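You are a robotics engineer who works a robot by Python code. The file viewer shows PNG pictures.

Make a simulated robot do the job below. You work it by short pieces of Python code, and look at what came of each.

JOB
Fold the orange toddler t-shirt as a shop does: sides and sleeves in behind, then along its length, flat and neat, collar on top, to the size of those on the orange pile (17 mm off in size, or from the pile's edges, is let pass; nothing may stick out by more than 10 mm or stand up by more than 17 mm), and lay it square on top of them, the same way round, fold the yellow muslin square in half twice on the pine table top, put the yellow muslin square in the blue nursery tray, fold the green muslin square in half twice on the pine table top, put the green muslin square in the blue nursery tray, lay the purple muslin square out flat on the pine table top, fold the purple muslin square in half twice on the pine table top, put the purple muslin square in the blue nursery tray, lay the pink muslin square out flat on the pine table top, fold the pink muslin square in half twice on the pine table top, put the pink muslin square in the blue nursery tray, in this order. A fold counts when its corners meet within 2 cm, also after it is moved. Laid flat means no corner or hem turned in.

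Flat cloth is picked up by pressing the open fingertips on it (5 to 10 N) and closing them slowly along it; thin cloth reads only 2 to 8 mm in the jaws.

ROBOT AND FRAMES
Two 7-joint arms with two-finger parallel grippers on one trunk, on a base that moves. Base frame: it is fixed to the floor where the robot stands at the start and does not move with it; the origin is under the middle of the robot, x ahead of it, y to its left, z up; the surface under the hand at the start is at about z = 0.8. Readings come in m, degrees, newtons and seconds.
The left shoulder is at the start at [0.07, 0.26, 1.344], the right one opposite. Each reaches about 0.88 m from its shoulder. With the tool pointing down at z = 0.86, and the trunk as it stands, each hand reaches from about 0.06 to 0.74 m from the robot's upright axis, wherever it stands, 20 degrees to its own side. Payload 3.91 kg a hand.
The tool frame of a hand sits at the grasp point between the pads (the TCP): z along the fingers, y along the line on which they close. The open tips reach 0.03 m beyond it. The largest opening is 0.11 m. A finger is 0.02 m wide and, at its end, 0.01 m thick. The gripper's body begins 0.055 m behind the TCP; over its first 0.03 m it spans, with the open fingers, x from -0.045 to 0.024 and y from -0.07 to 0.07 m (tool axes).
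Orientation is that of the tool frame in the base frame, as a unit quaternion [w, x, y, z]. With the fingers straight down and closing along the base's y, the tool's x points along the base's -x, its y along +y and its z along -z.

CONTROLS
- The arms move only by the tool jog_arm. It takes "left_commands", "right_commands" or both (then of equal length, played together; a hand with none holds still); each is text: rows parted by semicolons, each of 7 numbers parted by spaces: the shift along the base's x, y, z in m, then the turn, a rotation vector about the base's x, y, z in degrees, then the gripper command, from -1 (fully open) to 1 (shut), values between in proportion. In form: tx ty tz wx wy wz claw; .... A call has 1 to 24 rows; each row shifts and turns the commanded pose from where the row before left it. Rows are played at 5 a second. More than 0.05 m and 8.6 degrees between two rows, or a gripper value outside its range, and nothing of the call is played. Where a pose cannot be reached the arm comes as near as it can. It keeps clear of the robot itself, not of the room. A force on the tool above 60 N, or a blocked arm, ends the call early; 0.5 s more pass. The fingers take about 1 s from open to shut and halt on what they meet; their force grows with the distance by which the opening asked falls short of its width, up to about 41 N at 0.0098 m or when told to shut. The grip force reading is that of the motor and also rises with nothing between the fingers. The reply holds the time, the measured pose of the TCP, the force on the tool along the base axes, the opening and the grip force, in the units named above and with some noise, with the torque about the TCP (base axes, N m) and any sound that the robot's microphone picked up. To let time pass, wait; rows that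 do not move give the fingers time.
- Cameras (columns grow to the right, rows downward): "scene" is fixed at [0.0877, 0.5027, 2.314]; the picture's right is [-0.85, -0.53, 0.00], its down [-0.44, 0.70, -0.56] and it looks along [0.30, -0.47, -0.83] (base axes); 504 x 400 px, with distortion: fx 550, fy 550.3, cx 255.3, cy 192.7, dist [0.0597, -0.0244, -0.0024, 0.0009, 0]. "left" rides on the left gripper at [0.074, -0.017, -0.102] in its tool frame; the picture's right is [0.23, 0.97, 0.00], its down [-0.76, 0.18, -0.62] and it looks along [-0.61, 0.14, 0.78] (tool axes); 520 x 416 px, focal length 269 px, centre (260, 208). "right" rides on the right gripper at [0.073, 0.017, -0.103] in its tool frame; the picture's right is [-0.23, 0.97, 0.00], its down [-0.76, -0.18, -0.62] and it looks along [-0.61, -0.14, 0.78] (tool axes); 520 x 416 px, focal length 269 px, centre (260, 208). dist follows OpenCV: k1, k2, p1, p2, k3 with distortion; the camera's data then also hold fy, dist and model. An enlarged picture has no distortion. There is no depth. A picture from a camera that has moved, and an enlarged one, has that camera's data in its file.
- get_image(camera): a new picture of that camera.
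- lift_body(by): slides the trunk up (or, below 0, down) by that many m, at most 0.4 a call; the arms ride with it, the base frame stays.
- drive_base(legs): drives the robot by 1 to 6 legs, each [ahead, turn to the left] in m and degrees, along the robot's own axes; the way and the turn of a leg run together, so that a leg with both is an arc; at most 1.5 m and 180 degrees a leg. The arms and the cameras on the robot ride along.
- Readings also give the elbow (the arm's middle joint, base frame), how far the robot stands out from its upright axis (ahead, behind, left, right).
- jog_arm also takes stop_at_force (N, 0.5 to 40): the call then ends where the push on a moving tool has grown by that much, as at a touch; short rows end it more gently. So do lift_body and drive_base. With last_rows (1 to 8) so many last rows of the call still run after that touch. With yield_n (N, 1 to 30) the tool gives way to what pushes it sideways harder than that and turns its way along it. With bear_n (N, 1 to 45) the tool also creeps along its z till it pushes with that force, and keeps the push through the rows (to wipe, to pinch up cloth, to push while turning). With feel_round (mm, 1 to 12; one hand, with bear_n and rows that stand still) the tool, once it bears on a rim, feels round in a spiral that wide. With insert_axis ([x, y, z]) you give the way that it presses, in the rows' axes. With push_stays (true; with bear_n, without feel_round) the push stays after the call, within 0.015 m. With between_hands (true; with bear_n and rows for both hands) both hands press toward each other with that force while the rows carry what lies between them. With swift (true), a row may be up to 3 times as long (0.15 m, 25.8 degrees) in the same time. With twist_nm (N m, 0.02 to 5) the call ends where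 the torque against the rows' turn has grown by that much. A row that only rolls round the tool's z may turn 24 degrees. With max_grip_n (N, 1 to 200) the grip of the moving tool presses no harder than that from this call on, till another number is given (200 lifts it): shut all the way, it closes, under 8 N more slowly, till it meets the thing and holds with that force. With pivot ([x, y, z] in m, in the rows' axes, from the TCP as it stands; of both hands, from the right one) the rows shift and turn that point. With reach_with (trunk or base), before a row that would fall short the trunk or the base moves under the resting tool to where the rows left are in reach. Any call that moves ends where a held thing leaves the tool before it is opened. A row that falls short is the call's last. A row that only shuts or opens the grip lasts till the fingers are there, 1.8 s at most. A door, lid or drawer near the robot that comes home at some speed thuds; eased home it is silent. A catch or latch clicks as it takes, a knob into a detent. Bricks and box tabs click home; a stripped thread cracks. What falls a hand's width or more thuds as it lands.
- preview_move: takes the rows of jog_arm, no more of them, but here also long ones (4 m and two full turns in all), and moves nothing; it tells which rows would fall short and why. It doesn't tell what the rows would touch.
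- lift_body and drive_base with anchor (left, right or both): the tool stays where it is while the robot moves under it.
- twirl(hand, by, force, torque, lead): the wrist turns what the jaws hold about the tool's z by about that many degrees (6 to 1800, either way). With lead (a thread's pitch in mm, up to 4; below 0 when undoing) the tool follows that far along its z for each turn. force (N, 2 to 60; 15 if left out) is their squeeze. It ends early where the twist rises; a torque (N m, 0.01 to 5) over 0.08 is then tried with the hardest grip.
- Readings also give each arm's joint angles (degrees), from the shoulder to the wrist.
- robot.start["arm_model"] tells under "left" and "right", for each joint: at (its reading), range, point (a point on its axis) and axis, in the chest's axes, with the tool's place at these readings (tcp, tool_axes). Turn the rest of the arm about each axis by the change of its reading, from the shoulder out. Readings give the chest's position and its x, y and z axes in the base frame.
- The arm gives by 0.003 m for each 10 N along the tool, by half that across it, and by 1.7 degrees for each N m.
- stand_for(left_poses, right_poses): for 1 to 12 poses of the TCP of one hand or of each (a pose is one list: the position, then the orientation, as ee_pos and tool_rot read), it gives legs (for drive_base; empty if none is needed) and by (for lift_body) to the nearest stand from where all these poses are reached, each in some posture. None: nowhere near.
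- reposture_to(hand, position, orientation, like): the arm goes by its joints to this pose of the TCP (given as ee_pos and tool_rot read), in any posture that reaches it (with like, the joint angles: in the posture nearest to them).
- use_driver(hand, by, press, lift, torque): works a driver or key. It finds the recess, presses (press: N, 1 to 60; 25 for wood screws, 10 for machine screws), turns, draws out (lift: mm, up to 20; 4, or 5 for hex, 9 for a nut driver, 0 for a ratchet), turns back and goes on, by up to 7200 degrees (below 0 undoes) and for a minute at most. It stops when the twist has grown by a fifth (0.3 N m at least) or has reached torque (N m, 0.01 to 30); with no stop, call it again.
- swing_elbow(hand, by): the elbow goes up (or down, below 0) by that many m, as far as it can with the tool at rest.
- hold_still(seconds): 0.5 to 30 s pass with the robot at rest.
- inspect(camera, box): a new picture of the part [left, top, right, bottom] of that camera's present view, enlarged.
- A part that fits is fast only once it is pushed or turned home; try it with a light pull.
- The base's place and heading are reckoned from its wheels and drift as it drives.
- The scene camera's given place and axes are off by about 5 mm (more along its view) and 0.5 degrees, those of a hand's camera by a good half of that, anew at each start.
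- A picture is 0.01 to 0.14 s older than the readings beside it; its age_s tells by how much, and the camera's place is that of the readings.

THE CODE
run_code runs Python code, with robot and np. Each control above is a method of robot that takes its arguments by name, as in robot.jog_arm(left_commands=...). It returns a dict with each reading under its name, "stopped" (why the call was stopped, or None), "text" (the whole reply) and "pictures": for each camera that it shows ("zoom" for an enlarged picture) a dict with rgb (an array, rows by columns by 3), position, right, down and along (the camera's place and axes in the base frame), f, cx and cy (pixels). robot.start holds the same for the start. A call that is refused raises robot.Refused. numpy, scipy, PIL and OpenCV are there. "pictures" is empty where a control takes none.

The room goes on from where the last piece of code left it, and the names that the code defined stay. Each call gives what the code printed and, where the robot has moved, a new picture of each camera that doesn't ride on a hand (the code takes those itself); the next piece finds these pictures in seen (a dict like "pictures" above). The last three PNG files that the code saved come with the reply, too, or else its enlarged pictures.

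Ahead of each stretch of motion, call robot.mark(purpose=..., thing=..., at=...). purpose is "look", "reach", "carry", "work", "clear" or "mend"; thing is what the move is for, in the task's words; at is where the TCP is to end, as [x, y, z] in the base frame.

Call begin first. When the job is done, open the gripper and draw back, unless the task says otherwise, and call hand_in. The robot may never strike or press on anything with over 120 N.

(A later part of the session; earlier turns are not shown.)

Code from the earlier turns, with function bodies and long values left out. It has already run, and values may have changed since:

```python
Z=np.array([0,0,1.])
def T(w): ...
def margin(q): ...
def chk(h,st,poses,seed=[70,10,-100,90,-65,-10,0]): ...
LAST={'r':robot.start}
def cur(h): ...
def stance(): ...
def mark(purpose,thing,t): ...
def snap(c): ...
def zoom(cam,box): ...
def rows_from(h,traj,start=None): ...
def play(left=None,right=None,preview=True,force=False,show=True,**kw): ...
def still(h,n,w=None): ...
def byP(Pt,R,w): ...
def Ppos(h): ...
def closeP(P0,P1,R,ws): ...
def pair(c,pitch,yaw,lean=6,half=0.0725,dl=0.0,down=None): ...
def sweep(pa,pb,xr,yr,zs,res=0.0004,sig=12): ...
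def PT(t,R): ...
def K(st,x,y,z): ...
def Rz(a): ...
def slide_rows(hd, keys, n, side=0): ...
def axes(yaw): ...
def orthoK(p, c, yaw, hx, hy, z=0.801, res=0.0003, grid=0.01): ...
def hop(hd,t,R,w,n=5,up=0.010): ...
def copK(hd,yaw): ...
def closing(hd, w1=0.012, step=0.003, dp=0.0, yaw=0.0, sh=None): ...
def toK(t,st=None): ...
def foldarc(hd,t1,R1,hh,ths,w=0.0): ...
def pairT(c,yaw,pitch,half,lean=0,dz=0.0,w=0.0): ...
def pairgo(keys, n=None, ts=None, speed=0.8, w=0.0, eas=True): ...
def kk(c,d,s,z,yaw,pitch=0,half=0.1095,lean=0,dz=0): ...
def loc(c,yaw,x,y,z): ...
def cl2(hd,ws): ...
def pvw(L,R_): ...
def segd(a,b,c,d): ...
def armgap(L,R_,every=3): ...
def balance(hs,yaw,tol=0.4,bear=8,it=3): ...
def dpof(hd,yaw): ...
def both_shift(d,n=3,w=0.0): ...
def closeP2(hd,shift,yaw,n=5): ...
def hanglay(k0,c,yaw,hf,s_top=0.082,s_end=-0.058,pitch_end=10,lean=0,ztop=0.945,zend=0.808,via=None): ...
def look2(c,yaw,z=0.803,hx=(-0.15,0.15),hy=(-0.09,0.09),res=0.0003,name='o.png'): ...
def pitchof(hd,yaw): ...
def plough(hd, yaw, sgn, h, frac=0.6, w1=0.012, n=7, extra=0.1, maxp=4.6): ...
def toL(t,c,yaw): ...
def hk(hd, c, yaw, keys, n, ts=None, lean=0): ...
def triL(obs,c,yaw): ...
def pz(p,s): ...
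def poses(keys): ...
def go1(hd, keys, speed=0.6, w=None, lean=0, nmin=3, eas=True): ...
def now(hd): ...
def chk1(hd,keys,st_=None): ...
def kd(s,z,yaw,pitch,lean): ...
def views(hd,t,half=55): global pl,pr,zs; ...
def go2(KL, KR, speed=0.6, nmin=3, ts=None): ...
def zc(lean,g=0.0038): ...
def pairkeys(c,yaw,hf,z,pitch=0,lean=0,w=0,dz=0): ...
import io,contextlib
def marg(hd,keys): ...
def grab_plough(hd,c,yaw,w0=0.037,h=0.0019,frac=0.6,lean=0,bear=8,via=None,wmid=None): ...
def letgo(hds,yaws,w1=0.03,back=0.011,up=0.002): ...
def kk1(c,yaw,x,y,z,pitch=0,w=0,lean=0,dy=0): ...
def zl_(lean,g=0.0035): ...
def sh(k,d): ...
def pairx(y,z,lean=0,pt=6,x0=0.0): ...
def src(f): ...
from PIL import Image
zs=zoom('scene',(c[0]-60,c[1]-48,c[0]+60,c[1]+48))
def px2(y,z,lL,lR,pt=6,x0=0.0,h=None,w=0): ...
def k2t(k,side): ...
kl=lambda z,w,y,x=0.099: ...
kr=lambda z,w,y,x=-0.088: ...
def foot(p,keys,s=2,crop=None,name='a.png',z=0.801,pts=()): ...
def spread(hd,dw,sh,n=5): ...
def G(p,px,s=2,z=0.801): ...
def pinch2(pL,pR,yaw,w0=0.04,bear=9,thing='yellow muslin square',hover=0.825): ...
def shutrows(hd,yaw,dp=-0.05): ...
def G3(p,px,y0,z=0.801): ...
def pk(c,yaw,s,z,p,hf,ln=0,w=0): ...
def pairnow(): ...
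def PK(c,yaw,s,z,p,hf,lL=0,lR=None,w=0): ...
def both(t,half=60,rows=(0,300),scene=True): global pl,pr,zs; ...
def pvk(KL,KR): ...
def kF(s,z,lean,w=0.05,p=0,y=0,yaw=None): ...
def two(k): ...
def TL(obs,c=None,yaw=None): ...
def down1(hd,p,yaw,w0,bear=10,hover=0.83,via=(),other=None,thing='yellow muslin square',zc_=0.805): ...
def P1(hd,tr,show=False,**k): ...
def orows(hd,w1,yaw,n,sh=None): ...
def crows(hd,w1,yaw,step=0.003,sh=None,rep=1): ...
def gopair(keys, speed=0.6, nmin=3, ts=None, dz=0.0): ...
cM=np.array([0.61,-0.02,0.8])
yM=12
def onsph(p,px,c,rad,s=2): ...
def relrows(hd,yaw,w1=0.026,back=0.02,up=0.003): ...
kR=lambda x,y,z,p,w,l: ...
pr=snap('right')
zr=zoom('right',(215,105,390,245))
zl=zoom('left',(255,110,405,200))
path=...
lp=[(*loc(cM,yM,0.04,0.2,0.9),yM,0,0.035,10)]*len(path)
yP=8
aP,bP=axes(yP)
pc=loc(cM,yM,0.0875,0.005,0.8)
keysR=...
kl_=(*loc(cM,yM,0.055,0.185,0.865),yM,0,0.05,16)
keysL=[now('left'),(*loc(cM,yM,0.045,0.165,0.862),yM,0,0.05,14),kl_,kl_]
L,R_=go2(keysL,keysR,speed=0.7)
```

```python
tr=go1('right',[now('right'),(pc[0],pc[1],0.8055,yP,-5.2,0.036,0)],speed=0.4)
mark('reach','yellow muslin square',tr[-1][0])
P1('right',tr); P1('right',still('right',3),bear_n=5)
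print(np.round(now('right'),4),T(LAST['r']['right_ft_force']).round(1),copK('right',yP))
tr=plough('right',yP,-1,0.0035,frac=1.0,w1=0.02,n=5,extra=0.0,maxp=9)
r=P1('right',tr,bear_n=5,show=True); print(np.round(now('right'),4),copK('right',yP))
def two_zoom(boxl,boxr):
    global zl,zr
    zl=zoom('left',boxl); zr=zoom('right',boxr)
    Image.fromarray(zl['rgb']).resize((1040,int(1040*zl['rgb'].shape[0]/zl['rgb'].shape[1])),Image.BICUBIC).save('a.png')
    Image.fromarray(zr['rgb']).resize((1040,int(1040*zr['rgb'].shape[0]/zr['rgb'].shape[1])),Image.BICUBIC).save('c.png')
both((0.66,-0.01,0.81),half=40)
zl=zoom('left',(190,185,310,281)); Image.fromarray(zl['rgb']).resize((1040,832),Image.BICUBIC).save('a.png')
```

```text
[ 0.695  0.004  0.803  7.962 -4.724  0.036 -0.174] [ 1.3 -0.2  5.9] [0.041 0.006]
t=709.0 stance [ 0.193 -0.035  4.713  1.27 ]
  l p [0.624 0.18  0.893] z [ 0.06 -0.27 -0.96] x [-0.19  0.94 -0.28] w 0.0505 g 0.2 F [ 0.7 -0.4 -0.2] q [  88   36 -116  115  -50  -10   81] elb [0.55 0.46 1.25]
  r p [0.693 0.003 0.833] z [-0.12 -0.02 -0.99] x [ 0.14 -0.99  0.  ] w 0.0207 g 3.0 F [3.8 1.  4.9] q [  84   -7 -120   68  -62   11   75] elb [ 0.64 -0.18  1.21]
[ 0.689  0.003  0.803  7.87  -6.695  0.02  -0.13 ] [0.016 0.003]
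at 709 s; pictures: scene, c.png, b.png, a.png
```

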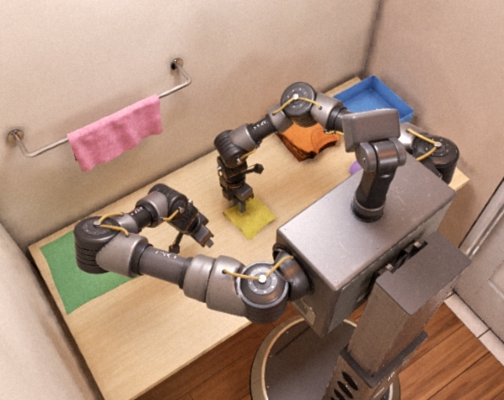

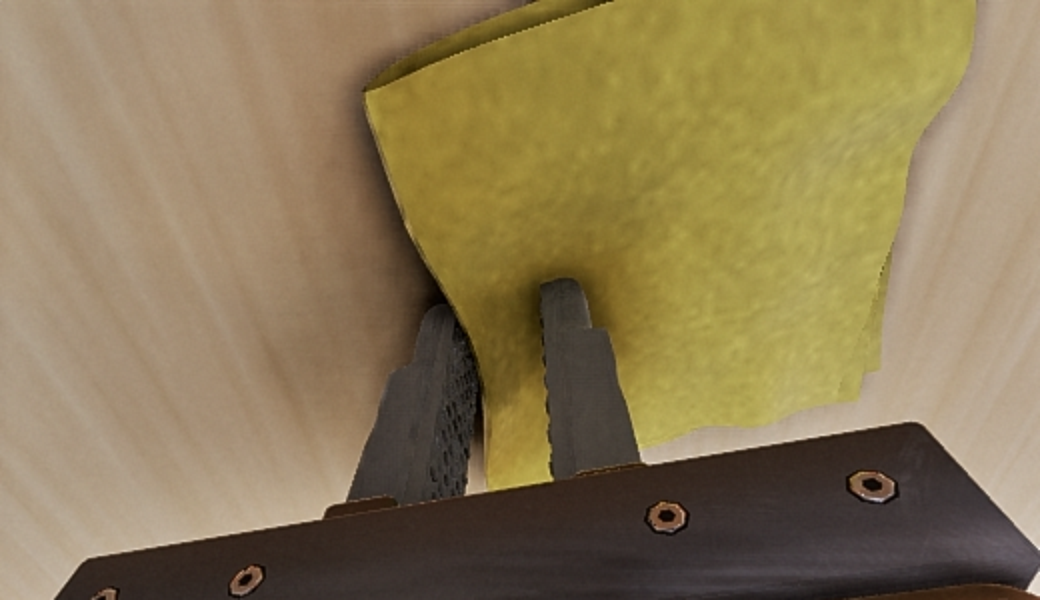

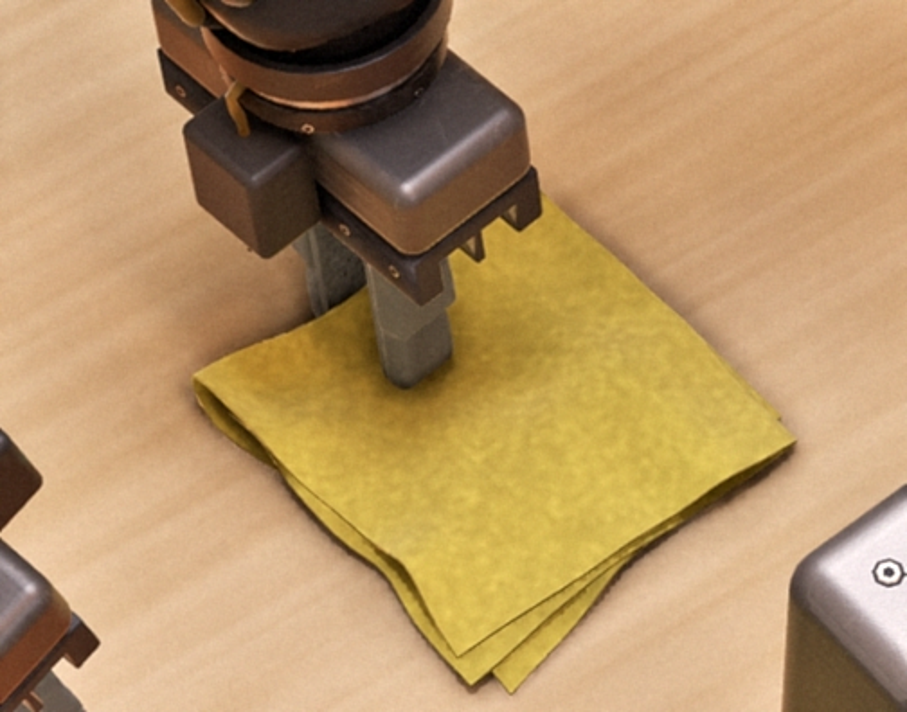

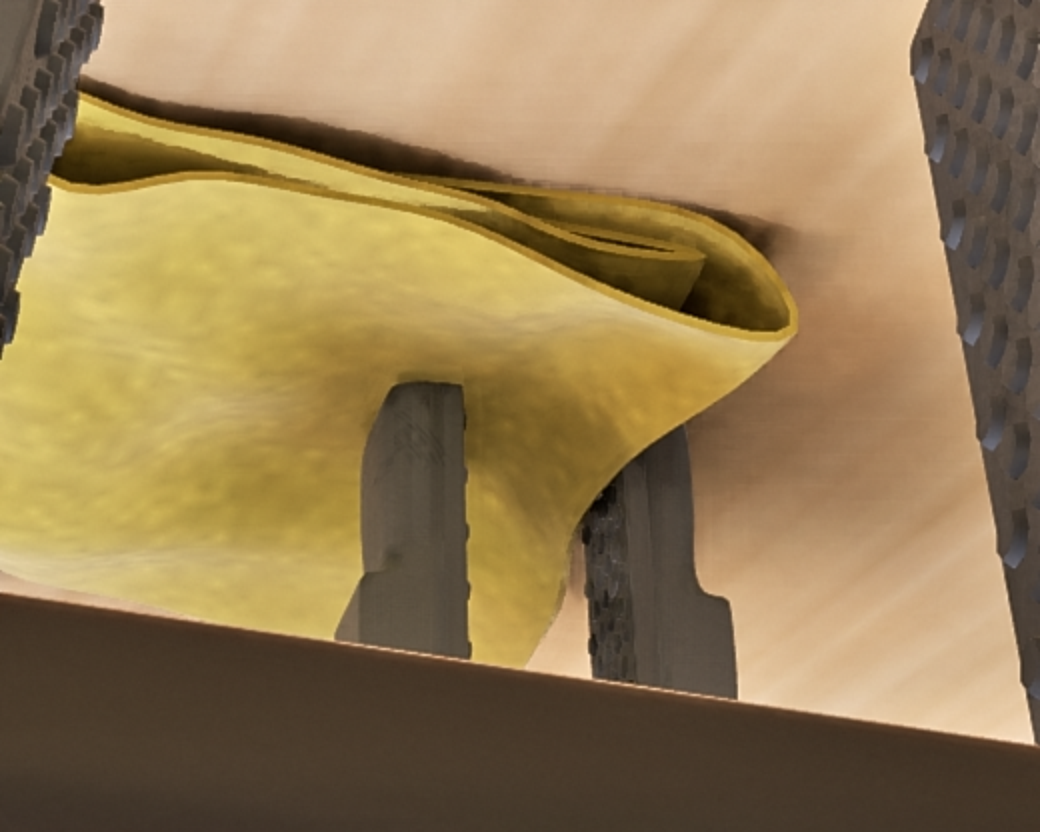

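```python
p,R=cur('right')
tr=[(p-aP*d,R,w) for d,w in ((0.0014,0.017),(0.0028,0.014),(0.004,0.0115),(0.006,0.0),(0.0065,0.0))]
r=P1('right',tr,bear_n=5,show=True); print(np.round(now('right'),4),copK('right',yP))
both((0.66,-0.01,0.81),half=40)
zl=zoom('left',(190,185,310,281)); Image.fromarray(zl['rgb']).resize((1040,832),Image.BICUBIC).save('a.png')
```

```text
t=710.3 stance [ 0.193 -0.035  4.706  1.27 ]
  l p [0.623 0.18  0.893] z [ 0.06 -0.27 -0.96] x [-0.19  0.94 -0.28] w 0.0505 g 0.1 F [ 0.7 -0.3 -0.3] q [  88   36 -116  115  -50  -10   81] elb [0.55 0.46 1.25]
  r p [0.685 0.002 0.835] z [-0.12 -0.02 -0.99] x [ 0.14 -0.99  0.  ] w 0.0065 g 14.0 F [1.7 0.4 6.2] q [  84   -6 -120   71  -62   10   76] elb [ 0.65 -0.19  1.21]
[ 0.681  0.002  0.805  7.785 -7.043  0.    -0.02 ] [-0.004 -0.009]
at 710 s; pictures: scene, c.png, b.png, a.png
```

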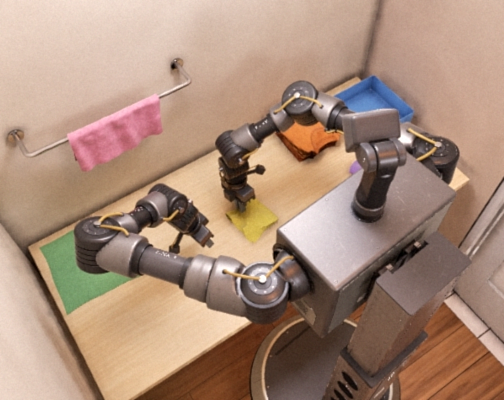

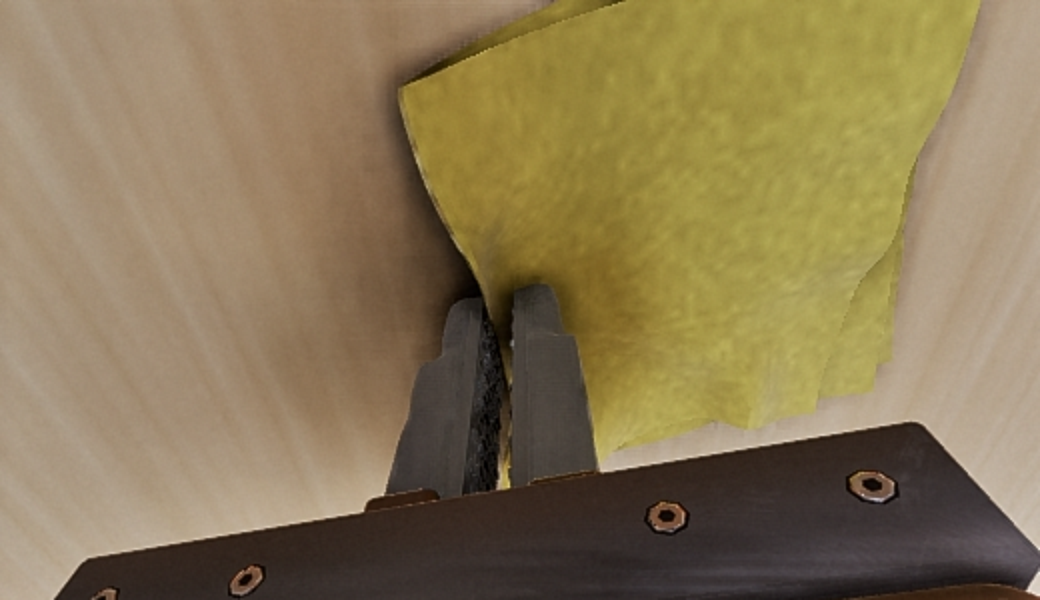

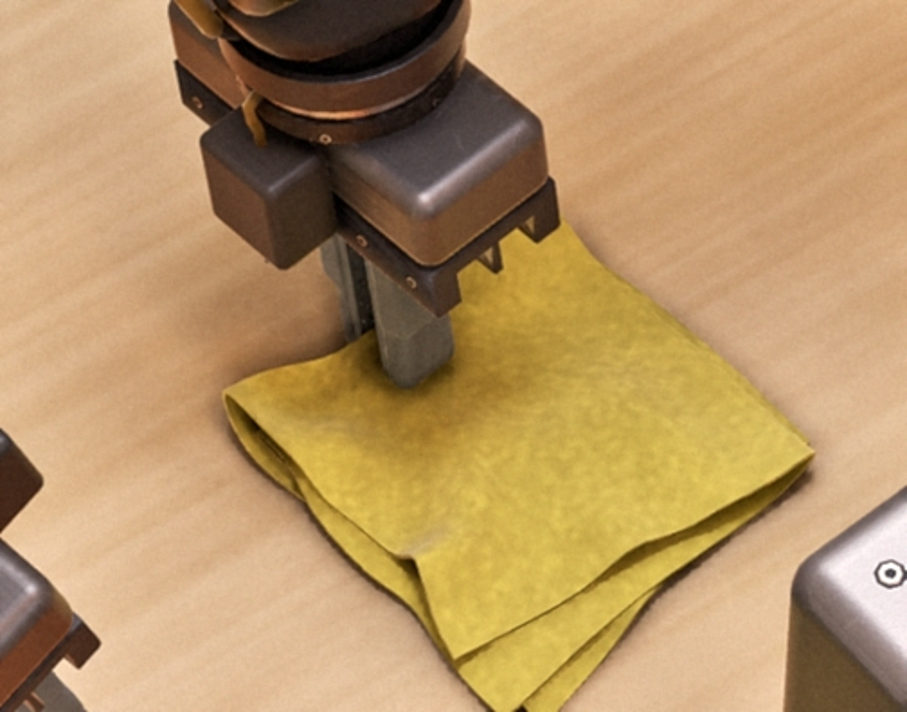

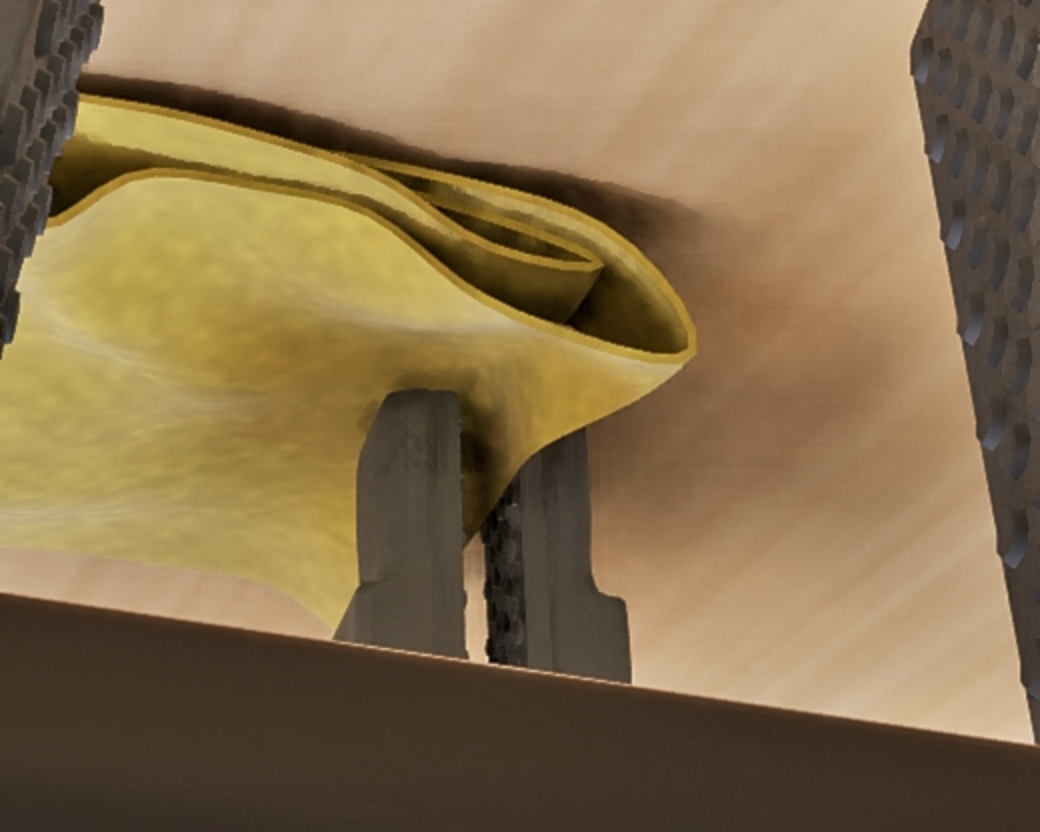

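```python
p,R=cur('right')
tr=[(p+aP*d+Z*dz,R,w) for d,dz,w in ((0.004,0.0005,0.015),(0.009,0.001,0.025),(0.012,0.004,0.032),(0.012,0.014,0.036),(0.011,0.028,0.036),(0.010,0.036,0.036))]
mark('mend','yellow muslin square',tr[-1][0])
r=P1('right',tr,show=True)
both((0.655,-0.0,0.81),half=42)
zl=zoom('left',(140,170,300,290)); Image.fromarray(zl['rgb']).resize((1040,780),Image.BICUBIC).save('a.png')
```

```text
t=711.9 stance [ 0.193 -0.035  4.706  1.27 ]
  l p [0.623 0.18  0.893] z [ 0.06 -0.27 -0.96] x [-0.19  0.94 -0.28] w 0.0505 g 0.0 F [ 0.9 -0.4 -0.2] q [  88   36 -116  115  -50  -10   81] elb [0.55 0.46 1.25]
  r p [0.694 0.003 0.869] z [-0.12 -0.01 -0.99] x [ 0.14 -0.99 -0.  ] w 0.0357 g 0.0 F [-0.2  0.5 -0.4] q [  87   -6 -117   72  -65   12   76] elb [ 0.65 -0.19  1.24]
at 712 s; pictures: scene, c.png, b.png, a.png
```

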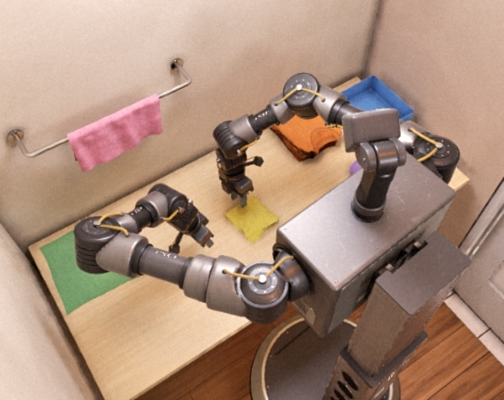

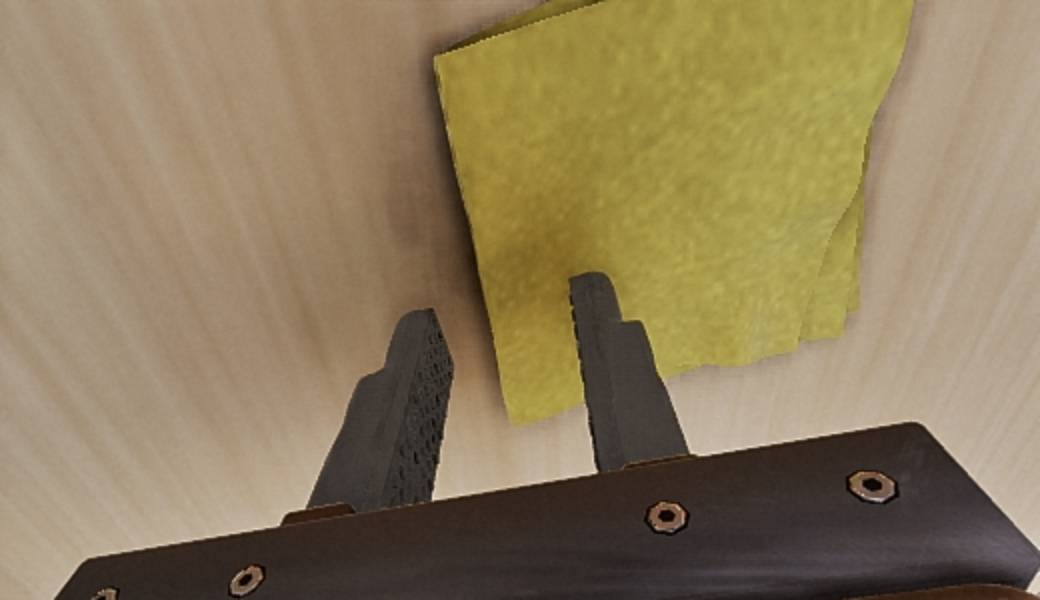

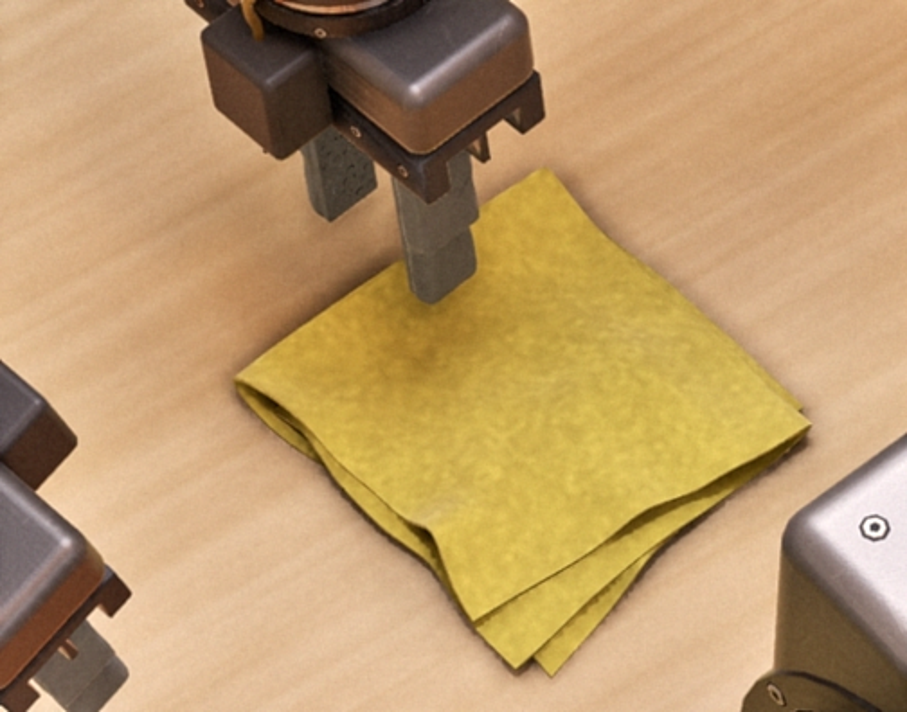

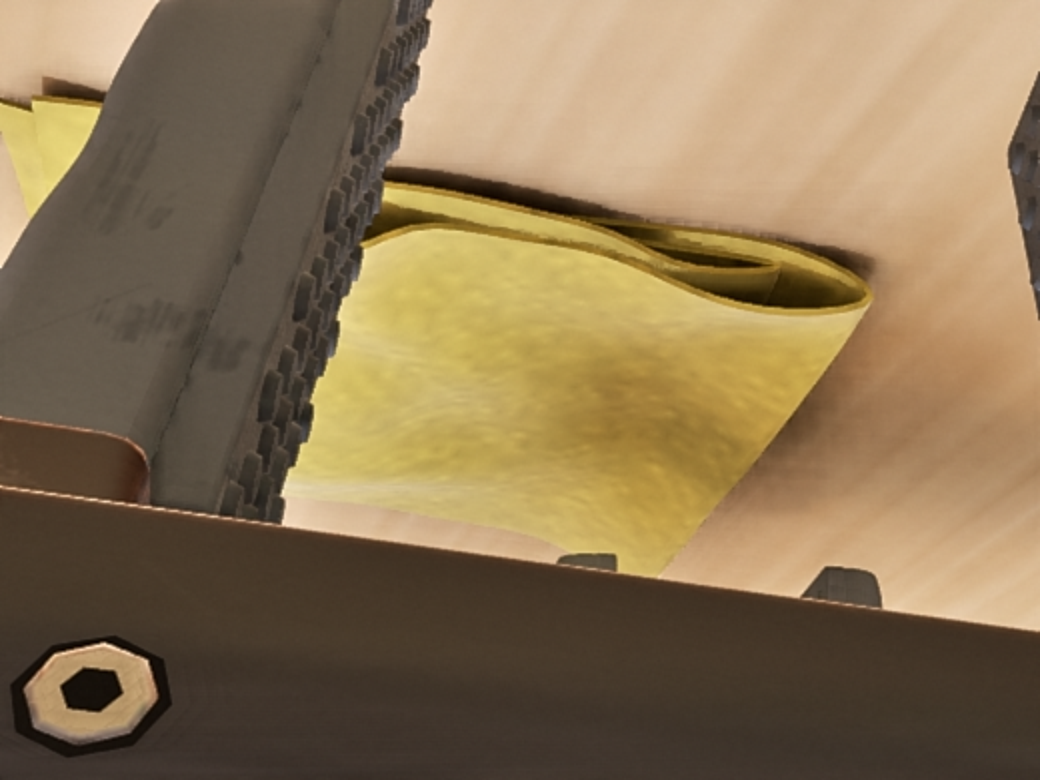

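```python
for n,px,pxs,z in (('L4',(797,352),(474,621),0.805),('L3',(843,336),(517,669),0.804),('L2',(858,310),(552,676),0.802),('ridge',(733,367),(430,527),0.815),('apex',(514,426),(235,377),0.812),('C',(437,57),(545,169),0.812)):
    print(n,toL(G(pr,px,2,z),cM,yM)*1000,TL([(pr,px,2),(zs,pxs,1.8)],cM,yM))
```

```text
L4 [-15.  74. 805.] (array([-16.2,  71.1, 806.5]), [0.0026, 0.0026])
L3 [-33.4  74.3 804. ] (array([-35.7,  72.9, 803.5]), [0.0027, 0.0027])
L2 [-39.7  66.  802. ] (array([-43.4,  66. , 799.6]), [0.0028, 0.0028])
ridge [ 13.9  63.3 815. ] (array([ 12.3,  60.8, 816. ]), [0.0026, 0.0026])
apex [ 97.1  60.4 812. ] (array([ 95.3,  60.9, 809.8]), [0.0022, 0.0022])
C [ 79.5 -56.4 812. ] (array([ 77.9, -57.8, 812.7]), [0.0021, 0.0021])
at 712 s; pictures: none, as the robot has not moved
```

```python
yP=4; aP,bP=axes(yP)
pm=loc(cM,yM,0.018,0.050,0.8)
oth=[(*loc(cM,yM,0.105,-0.005,0.845),yP,-34,0.034,0),(*loc(cM,yM,0.105,-0.005,0.84),yP,-42,0.034,0)]
print(marg('right',oth+[(*loc(cM,yM,0.09,0.0,0.822),yP,-46,0.034,0)]))
keysL=[now('left'),(*loc(cM,yM,0.022,0.07,0.84),8,0,0.04,2),(pm[0],pm[1],0.826,6,0,0.038,0)]
L,R_=go2(keysL,[now('right')]+oth,speed=0.7); print(pvw(L,R_))
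mark('mend','yellow muslin square',pm+Z*0.034)
play(L,R_,show=False)
pl=snap('left'); foot(pl,[(pm[0],pm[1],0.8,6,0,0.038,0)],3,(130,60,430,260),'a.png',z=0.804);
```

```text
([-9, -9, -9], [73, 80, 80])
right hand would fall short: row 5, 6, 7, 8 (row 5: joint 3 at its end (1 is at the shoulder); short by 0.004 m and 4.0 degrees; the last pose is in reach with the trunk moved by -0.05 m; with reach_with the robot looks for a place from which the rows are in r
PREVIEW: right hand would fall short: row 5, 6, 7, 8 (row 5: joint 3 at its end (1 is at the shoulder); short by 0.004 m and 4.0 degrees; the last pose is in reach with the trunk moved by -0.05 m; with reach_with the robot looks for a place from which the rows are in reach)
at 712 s; pictures: scene, a.png
```

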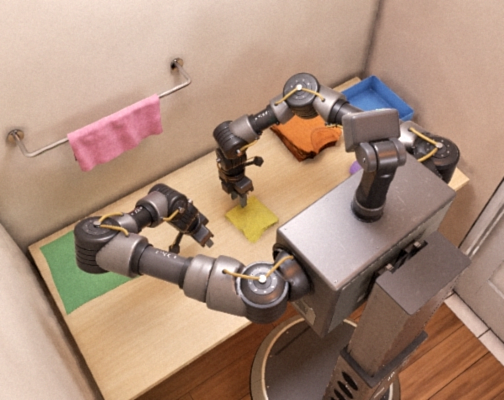

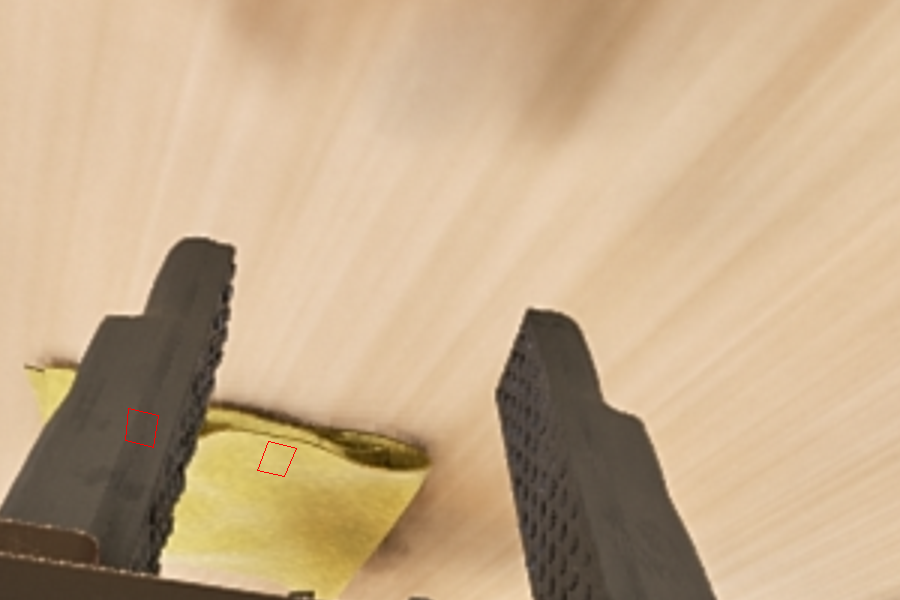

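```python
print({k:v for k,v in LAST['r'].items() if 'stand' in k or 'chest' in k or 'out' in k})
def margS(hd,keys,st_):
    with contextlib.redirect_stdout(io.StringIO()) as f: qs=chk1(hd,keys,st_)
    ls=f.getvalue().splitlines(); errs=[float(l.split('err ')[1].split()[0]) for l in ls]
    return [int(margin(q)) if e<0.002 else -9 for q,e in zip(qs,errs)],[l.split('elb ')[1] for l in ls]
s0=stance()
sc=[(*loc(cM,yM,0.105,-0.005,0.84),yP,-42,0.034,0),(*loc(cM,yM,0.09,0.0,0.822),yP,-46,0.034,0)]
tray0=[(0.55,-0.5,0.99,2,-15,0,-5),(0.60,-0.593,0.94,2,-20,0,-6),(0.66,-0.593,0.895,2,-22,0,-6),(0.73,-0.593,0.86,2,-20,0,-6),(0.765,-0.593,0.83,2,-16,0,-6),(0.78,-0.593,0.815,2,-12,0,-6)]
for z in (1.27,1.2,1.14):
  for du in (0,0.05):
    st_=(s0[0]+du,s0[1],s0[2],z); print(z,du,margS('right',sc,st_)[0],margS('right',tray0,st_),margS('left',[(pm[0],pm[1],0.804,6,0,0,0),(*loc(cM,yM,0.03,0.01,0.81),4,22,0,0)],st_)[0])
```

```text
{'stands out': [0.58, 0.28, 0.54, 0.32], 'chest position': [0.1623, -0.1102, 1.2698], 'chest axes': [[0.9438, -0.3304, -0.0001], [0.3304, 0.9438, -0.0001], [0.0001, 0.0, 1.0]], "left joints allow a turn about the tool's z of": [260.0, -90.0], "right joints allow a turn about the tool's z of": [100.0, -260.0], 'left hand out of reach, approached as far as the arm can': 'row 3 (row 3: joint 3 at its end (1 is at the shoulder); short by 0.001 m and 1.0 degrees)', 'right hand out of reach, approached as far as the arm can': 'row 3 (row 3: joint 3 at its end (1 is at the shoulder); short by 0.001 m and 1.0 degrees)'}
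1.27 0 [-9, -9] ([0, 0, 1, 4, -9, 0], ['[ 0.45 -0.62  1.35]', '[ 0.49 -0.6   1.32]', '[ 0.55 -0.55  1.27]', '[ 0.62 -0.46  1.21]', '[ 0.62 -0.44  1.19]', '[ 0.62 -0.43  1.17]']) [16, 10]
1.27 0.05 [-9, -9] ([-9, 0, 0, 3, 6, 9], ['[ 0.48 -0.63  1.35]', '[ 0.5  -0.63  1.32]', '[ 0.56 -0.59  1.28]', '[ 0.62 -0.54  1.24]', '[ 0.63 -0.52  1.21]', '[ 0.63 -0.52  1.2 ]']) [15, 7]
1.2 0 [-9, -9] ([-9, -9, 0, 0, 3, 9], ['[ 0.45 -0.6   1.34]', '[ 0.48 -0.6   1.29]', '[ 0.55 -0.55  1.26]', '[ 0.61 -0.49  1.21]', '[ 0.62 -0.45  1.17]', '[ 0.62 -0.46  1.16]']) [17, 11]
1.2 0.05 [0, 0] ([-9, -9, 0, 0, 3, 5], ['[ 0.49 -0.61  1.33]', '[ 0.5  -0.62  1.28]', '[ 0.56 -0.59  1.27]', '[ 0.61 -0.55  1.23]', '[ 0.62 -0.53  1.2 ]', '[ 0.62 -0.54  1.19]']) [17, 7]
1.14 0 [-9, -9] ([-9, -9, -9, 0, 0, 2], ['[ 0.44 -0.59  1.32]', '[ 0.46 -0.6   1.25]', '[ 0.53 -0.56  1.25]', '[ 0.6  -0.49  1.2 ]', '[ 0.62 -0.46  1.15]', '[ 0.62 -0.47  1.14]']) [18, 13]
1.14 0.05 [0, 0] ([-9, -9, -9, 0, 0, 2], ['[ 0.47 -0.59  1.32]', '[ 0.48 -0.62  1.23]', '[ 0.54 -0.59  1.24]', '[ 0.6  -0.54  1.22]', '[ 0.62 -0.54  1.18]', '[ 0.61 -0.54  1.17]']) [18, 7]
at 712 s; pictures: none, as the robot has not moved
```

```python
for p_ in (-30,-36,-42):
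    print(p_,[(ln,marg('right',[(*loc(cM,yM,0.085,0.0,0.82),yP,p_,0.034,ln)])[0][0]) for ln in (0,8,16,24)])
for p_,ln in ((-36,0),(-36,8),(-42,8),(-42,16),(-45,16)):
    k=[(*loc(cM,yM,0.10,-0.005,0.84),yP,p_,0.034,ln),(*loc(cM,yM,0.075,0.0,0.82),yP,p_,0.034,ln)]
    print(p_,ln,pvk(None,k)[:110])
```

```text
-30 [(0, -9), (8, 9), (16, 17), (24, 22)]
-36 [(0, -9), (8, -9), (16, 8), (24, 19)]
-42 [(0, -9), (8, -9), (16, -9), (24, 8)]
-36 0 right hand would fall short: row 1, 2 (row 1: joint 2, 3 at its end (1 is at the shoulder); short by 0.011 m a
-36 8 right hand would fall short: row 1 (row 1: joint 3 at its end (1 is at the shoulder); short by 0.007 m and 5.0
-42 8 right hand would fall short: row 1, 2 (row 1: joint 3 at its end (1 is at the shoulder); short by 0.012 m and 
-42 16 right hand would fall short: row 1 (row 1: joint 3 at its end (1 is at the shoulder); short by 0.006 m and 6.0
-45 16 right hand would fall short: row 1, 2 (row 1: joint 3 at its end (1 is at the shoulder); short by 0.011 m and
at 712 s; pictures: scene
```

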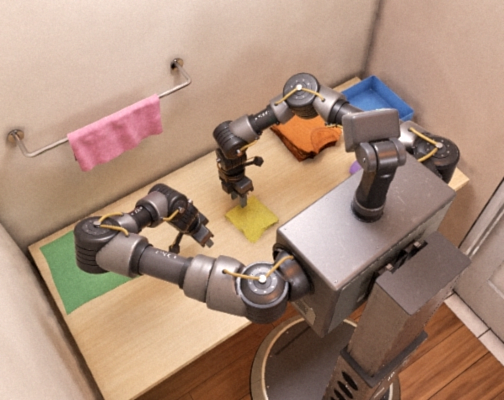

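```python
tray180=[(0.80,-0.52,1.02,160,-22,0,0),(0.86,-0.605,0.925,172,-32,0,0),(0.78,-0.6,0.865,172,-28,0,0),(0.715,-0.59,0.814,172,-7,0,0)]
sc=[(*loc(cM,yM,0.10,-0.005,0.84),yP,-42,0.034,3),(*loc(cM,yM,0.078,0.0,0.82),yP,-44,0.034,3)]
for hdg in (4.7,12,18,24):
  for z in (1.27,1.22):
    st_=(s0[0],s0[1],hdg,z); print(hdg,z,'scoop',margS('right',sc,st_)[0],'tray0',margS('right',tray0,st_),'left',margS('left',[(pm[0],pm[1],0.804,6,0,0,0),(*loc(cM,yM,0.03,0.01,0.81),4,22,0,0)],st_)[0])
```

```text
4.7 1.27 scoop [-9, -9] tray0 ([0, 0, 1, 4, -9, 0], ['[ 0.45 -0.62  1.35]', '[ 0.49 -0.6   1.32]', '[ 0.55 -0.55  1.27]', '[ 0.62 -0.46  1.21]', '[ 0.62 -0.44  1.19]', '[ 0.62 -0.43  1.17]']) left [16, 10]
4.7 1.22 scoop [-9, -9] tray0 ([-9, -9, 0, 0, 1, 7], ['[ 0.45 -0.61  1.34]', '[ 0.48 -0.6   1.31]', '[ 0.55 -0.56  1.26]', '[ 0.61 -0.48  1.21]', '[ 0.63 -0.45  1.17]', '[ 0.62 -0.45  1.16]']) left [16, 11]
12 1.27 scoop [-9, -9] tray0 ([-9, -9, 0, 2, 8, 11], ['[ 0.5  -0.6   1.33]', '[ 0.5  -0.61  1.31]', '[ 0.56 -0.57  1.27]', '[ 0.62 -0.5   1.23]', '[ 0.64 -0.46  1.19]', '[ 0.63 -0.46  1.18]']) left [15, 10]
12 1.22 scoop [-9, 0] tray0 ([-9, -9, 0, 0, 2, 5], ['[ 0.51 -0.58  1.32]', '[ 0.51 -0.6   1.27]', '[ 0.55 -0.57  1.27]', '[ 0.61 -0.52  1.22]', '[ 0.63 -0.49  1.19]', '[ 0.62 -0.49  1.18]']) left [16, 9]
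18 1.27 scoop [0, 2] tray0 ([-9, -9, 0, 2, 7, 10], ['[ 0.49 -0.59  1.37]', '[ 0.52 -0.6   1.28]', '[ 0.56 -0.57  1.27]', '[ 0.62 -0.52  1.24]', '[ 0.64 -0.49  1.21]', '[ 0.63 -0.49  1.2 ]']) left [10, 7]
18 1.22 scoop [5, 8] tray0 ([-9, -9, -9, 0, 2, 5], ['[ 0.5  -0.58  1.35]', '[ 0.5  -0.59  1.34]', '[ 0.56 -0.57  1.25]', '[ 0.61 -0.53  1.23]', '[ 0.63 -0.51  1.19]', '[ 0.62 -0.51  1.18]']) left [10, 5]
24 1.27 scoop [13, 16] tray0 ([12, 32, 25, -9, -9, -9], ['[ 0.48 -0.56  1.44]', '[ 0.55 -0.55  1.4 ]', '[ 0.6  -0.53  1.34]', '[ 0.66 -0.47  1.32]', '[ 0.67 -0.46  1.32]', '[ 0.66 -0.47  1.32]']) left [4, 3]
24 1.22 scoop [16, 16] tray0 ([-9, -9, -9, 0, 1, 5], ['[ 0.55 -0.54  1.37]', '[ 0.55 -0.55  1.34]', '[ 0.55 -0.56  1.3 ]', '[ 0.61 -0.53  1.23]', '[ 0.63 -0.51  1.2 ]', '[ 0.62 -0.52  1.19]']) left [4, 0]
at 712 s; pictures: none, as the robot has not moved
```

```python
oth=[(*loc(cM,yM,0.08,-0.075,0.855),yP,-4,0.034,12),(*loc(cM,yM,0.075,-0.095,0.855),yP,-3,0.034,16)]
keysL=[now('left'),(*loc(cM,yM,0.024,0.085,0.845),8,0,0.04,4),(pm[0],pm[1],0.826,6,0,0.038,0)]
L,R_=go2(keysL,[now('right')]+oth,speed=0.7); print(pvw(L,R_)); armgap(L,R_,2)
mark('mend','yellow muslin square',pm+Z*0.034)
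play(L,R_,show=False)
pl=snap('left'); foot(pl,[(pm[0],pm[1],0.8,6,0,0.038,0)],3,(130,60,430,260),'a.png',z=0.804);
```

```text
every row is in reach
0 wrist 0.250 fore 0.250 [  83.   34. -107.  115.  -59.  -12.   83.] [  86.   -1. -113.   75.  -67.    8.   75.]
2 wrist 0.241 fore 0.241 [  84.   20. -108.  111.  -65.  -13.   93.] [  85.   12. -108.   86.  -64.    3.   75.]
4 wrist 0.222 fore 0.222 [  84.    6. -112.  102.  -67.  -10.   97.] [  82.   22. -104.   93.  -61.   -0.   71.]
5 wrist 0.216 fore 0.216 [  83.    2. -113.   98.  -68.  -10.   97.] [  81.   25. -102.   94.  -61.   -1.   69.]
at 714 s; pictures: scene, a.png
```

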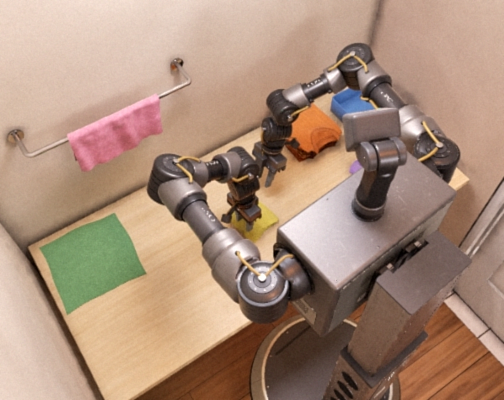

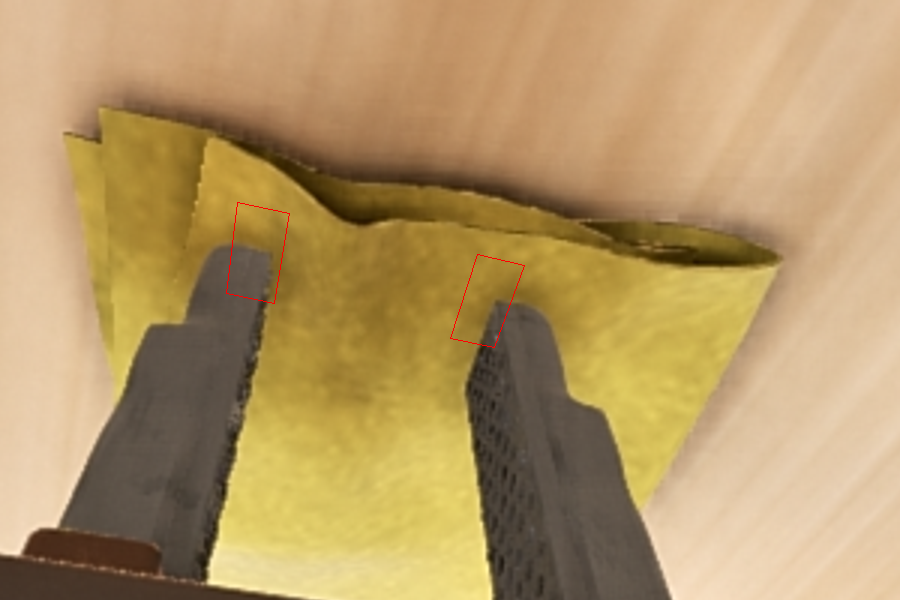

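```python
a6,b6=axes(6)
pm=loc(cM,yM,0.015,0.053,0.8)
tr=go1('left',[now('left'),(pm[0],pm[1],0.8075,6,-0.4,0.038,0)],speed=0.4)
P1('left',tr); P1('left',still('left',3),bear_n=6); balance(['left'],6,bear=6,it=2)
r=P1('left',crows('left',0.023,6,sh=-a6*0.0075),bear_n=6)
pl0=snap('left')
r=P1('left',orows('left',0.045,6,7,sh=-a6*0.011),bear_n=5)
p,R=cur('left'); r=P1('left',[(p+Z*dz,R,0.045) for dz in (0.005,0.015,0.028,0.034)],show=True)
both((0.63,-0.01,0.81),half=42)
Image.fromarray(pl0['rgb'][:300]).resize((1040,600),Image.BICUBIC).save('c.png')
```

```text
{'left': (array([-0.009,  0.007]), 7.3)}
t=720.4 stance [ 0.193 -0.035  4.706  1.271]
  l p [0.595 0.034 0.866] z [-0.01 -0.01 -1.  ] x [-0.11  0.99 -0.01] w 0.0446 g 0.0 F [ 0.7 -0.3 -0.3] q [  86    2 -116  104  -65  -10  103] elb [0.62 0.25 1.23]
  r p [ 0.705 -0.105  0.884] z [-0.07  0.27 -0.96] x [ 0.06 -0.96 -0.27] w 0.0357 g 0.0 F [-0.3  0.3 -0.1] q [  87   22 -114   95  -52    3   73] elb [ 0.65 -0.38  1.24]
at 720 s; pictures: scene, a.png, b.png, c.png
```

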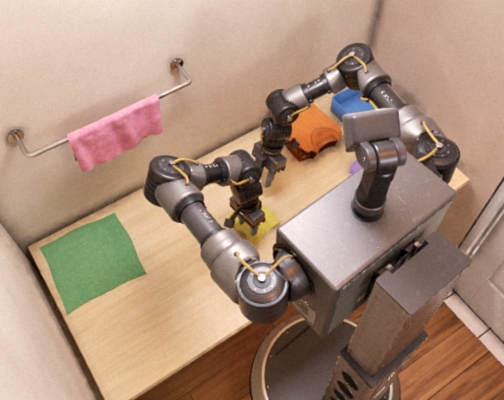

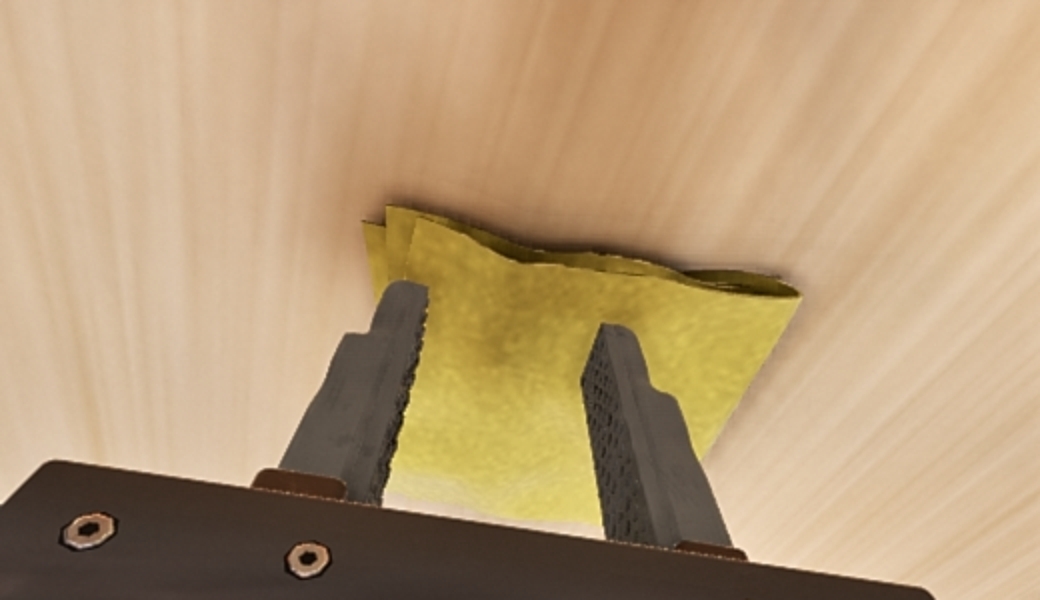

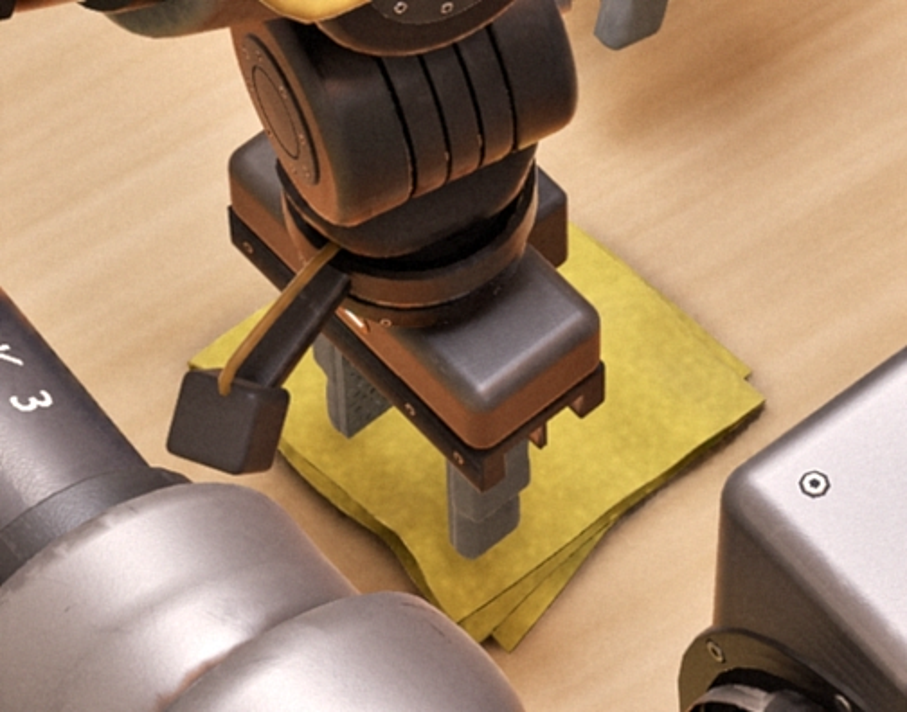

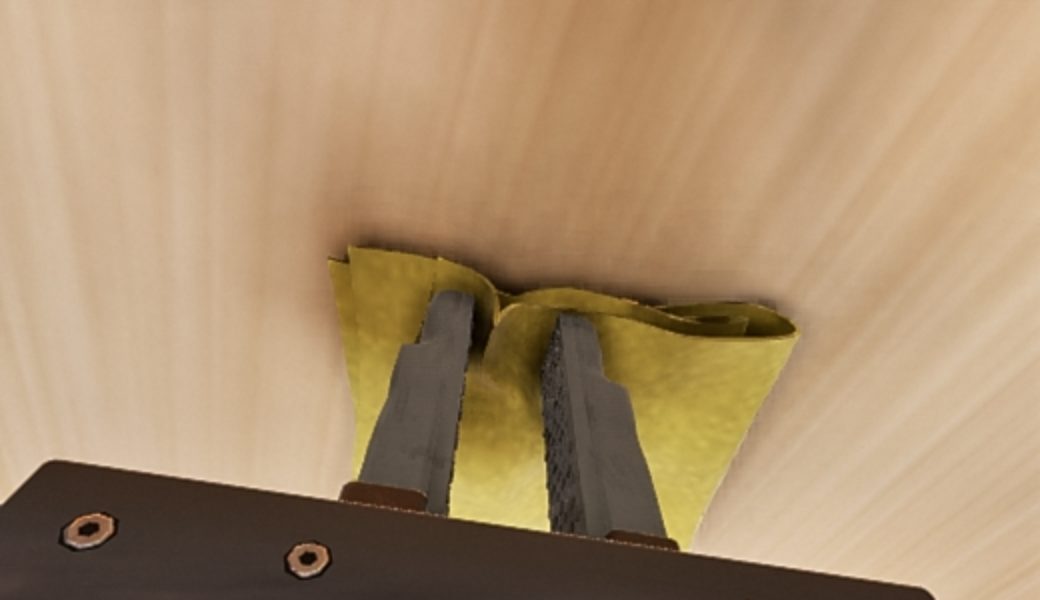

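```python
for n,px,z in (('L4',(418,215),0.806),('L3',(386,205),0.804),('L2',(361,221),0.802),('apex',(802,295),0.812)):
    print(n,toL(G(pl,px,2,z),cM,yM)*1000)
Image.fromarray(pr['rgb'][:300]).resize((1040,600),Image.BICUBIC).save('c.png')
zl=zoom('left',(165,85,415,185)); Image.fromarray(zl['rgb']).resize((1500,int(1500*zl['rgb'].shape[0]/zl['rgb'].shape[1])),Image.BICUBIC).save('a.png')
```

```text
L4 [-33.8  76.4 806. ]
L3 [-43.4  77.3 804. ]
L2 [-51.4  70.9 802. ]
apex [ 83.4  69.9 812. ]
at 720 s; pictures: c.png, a.png
```

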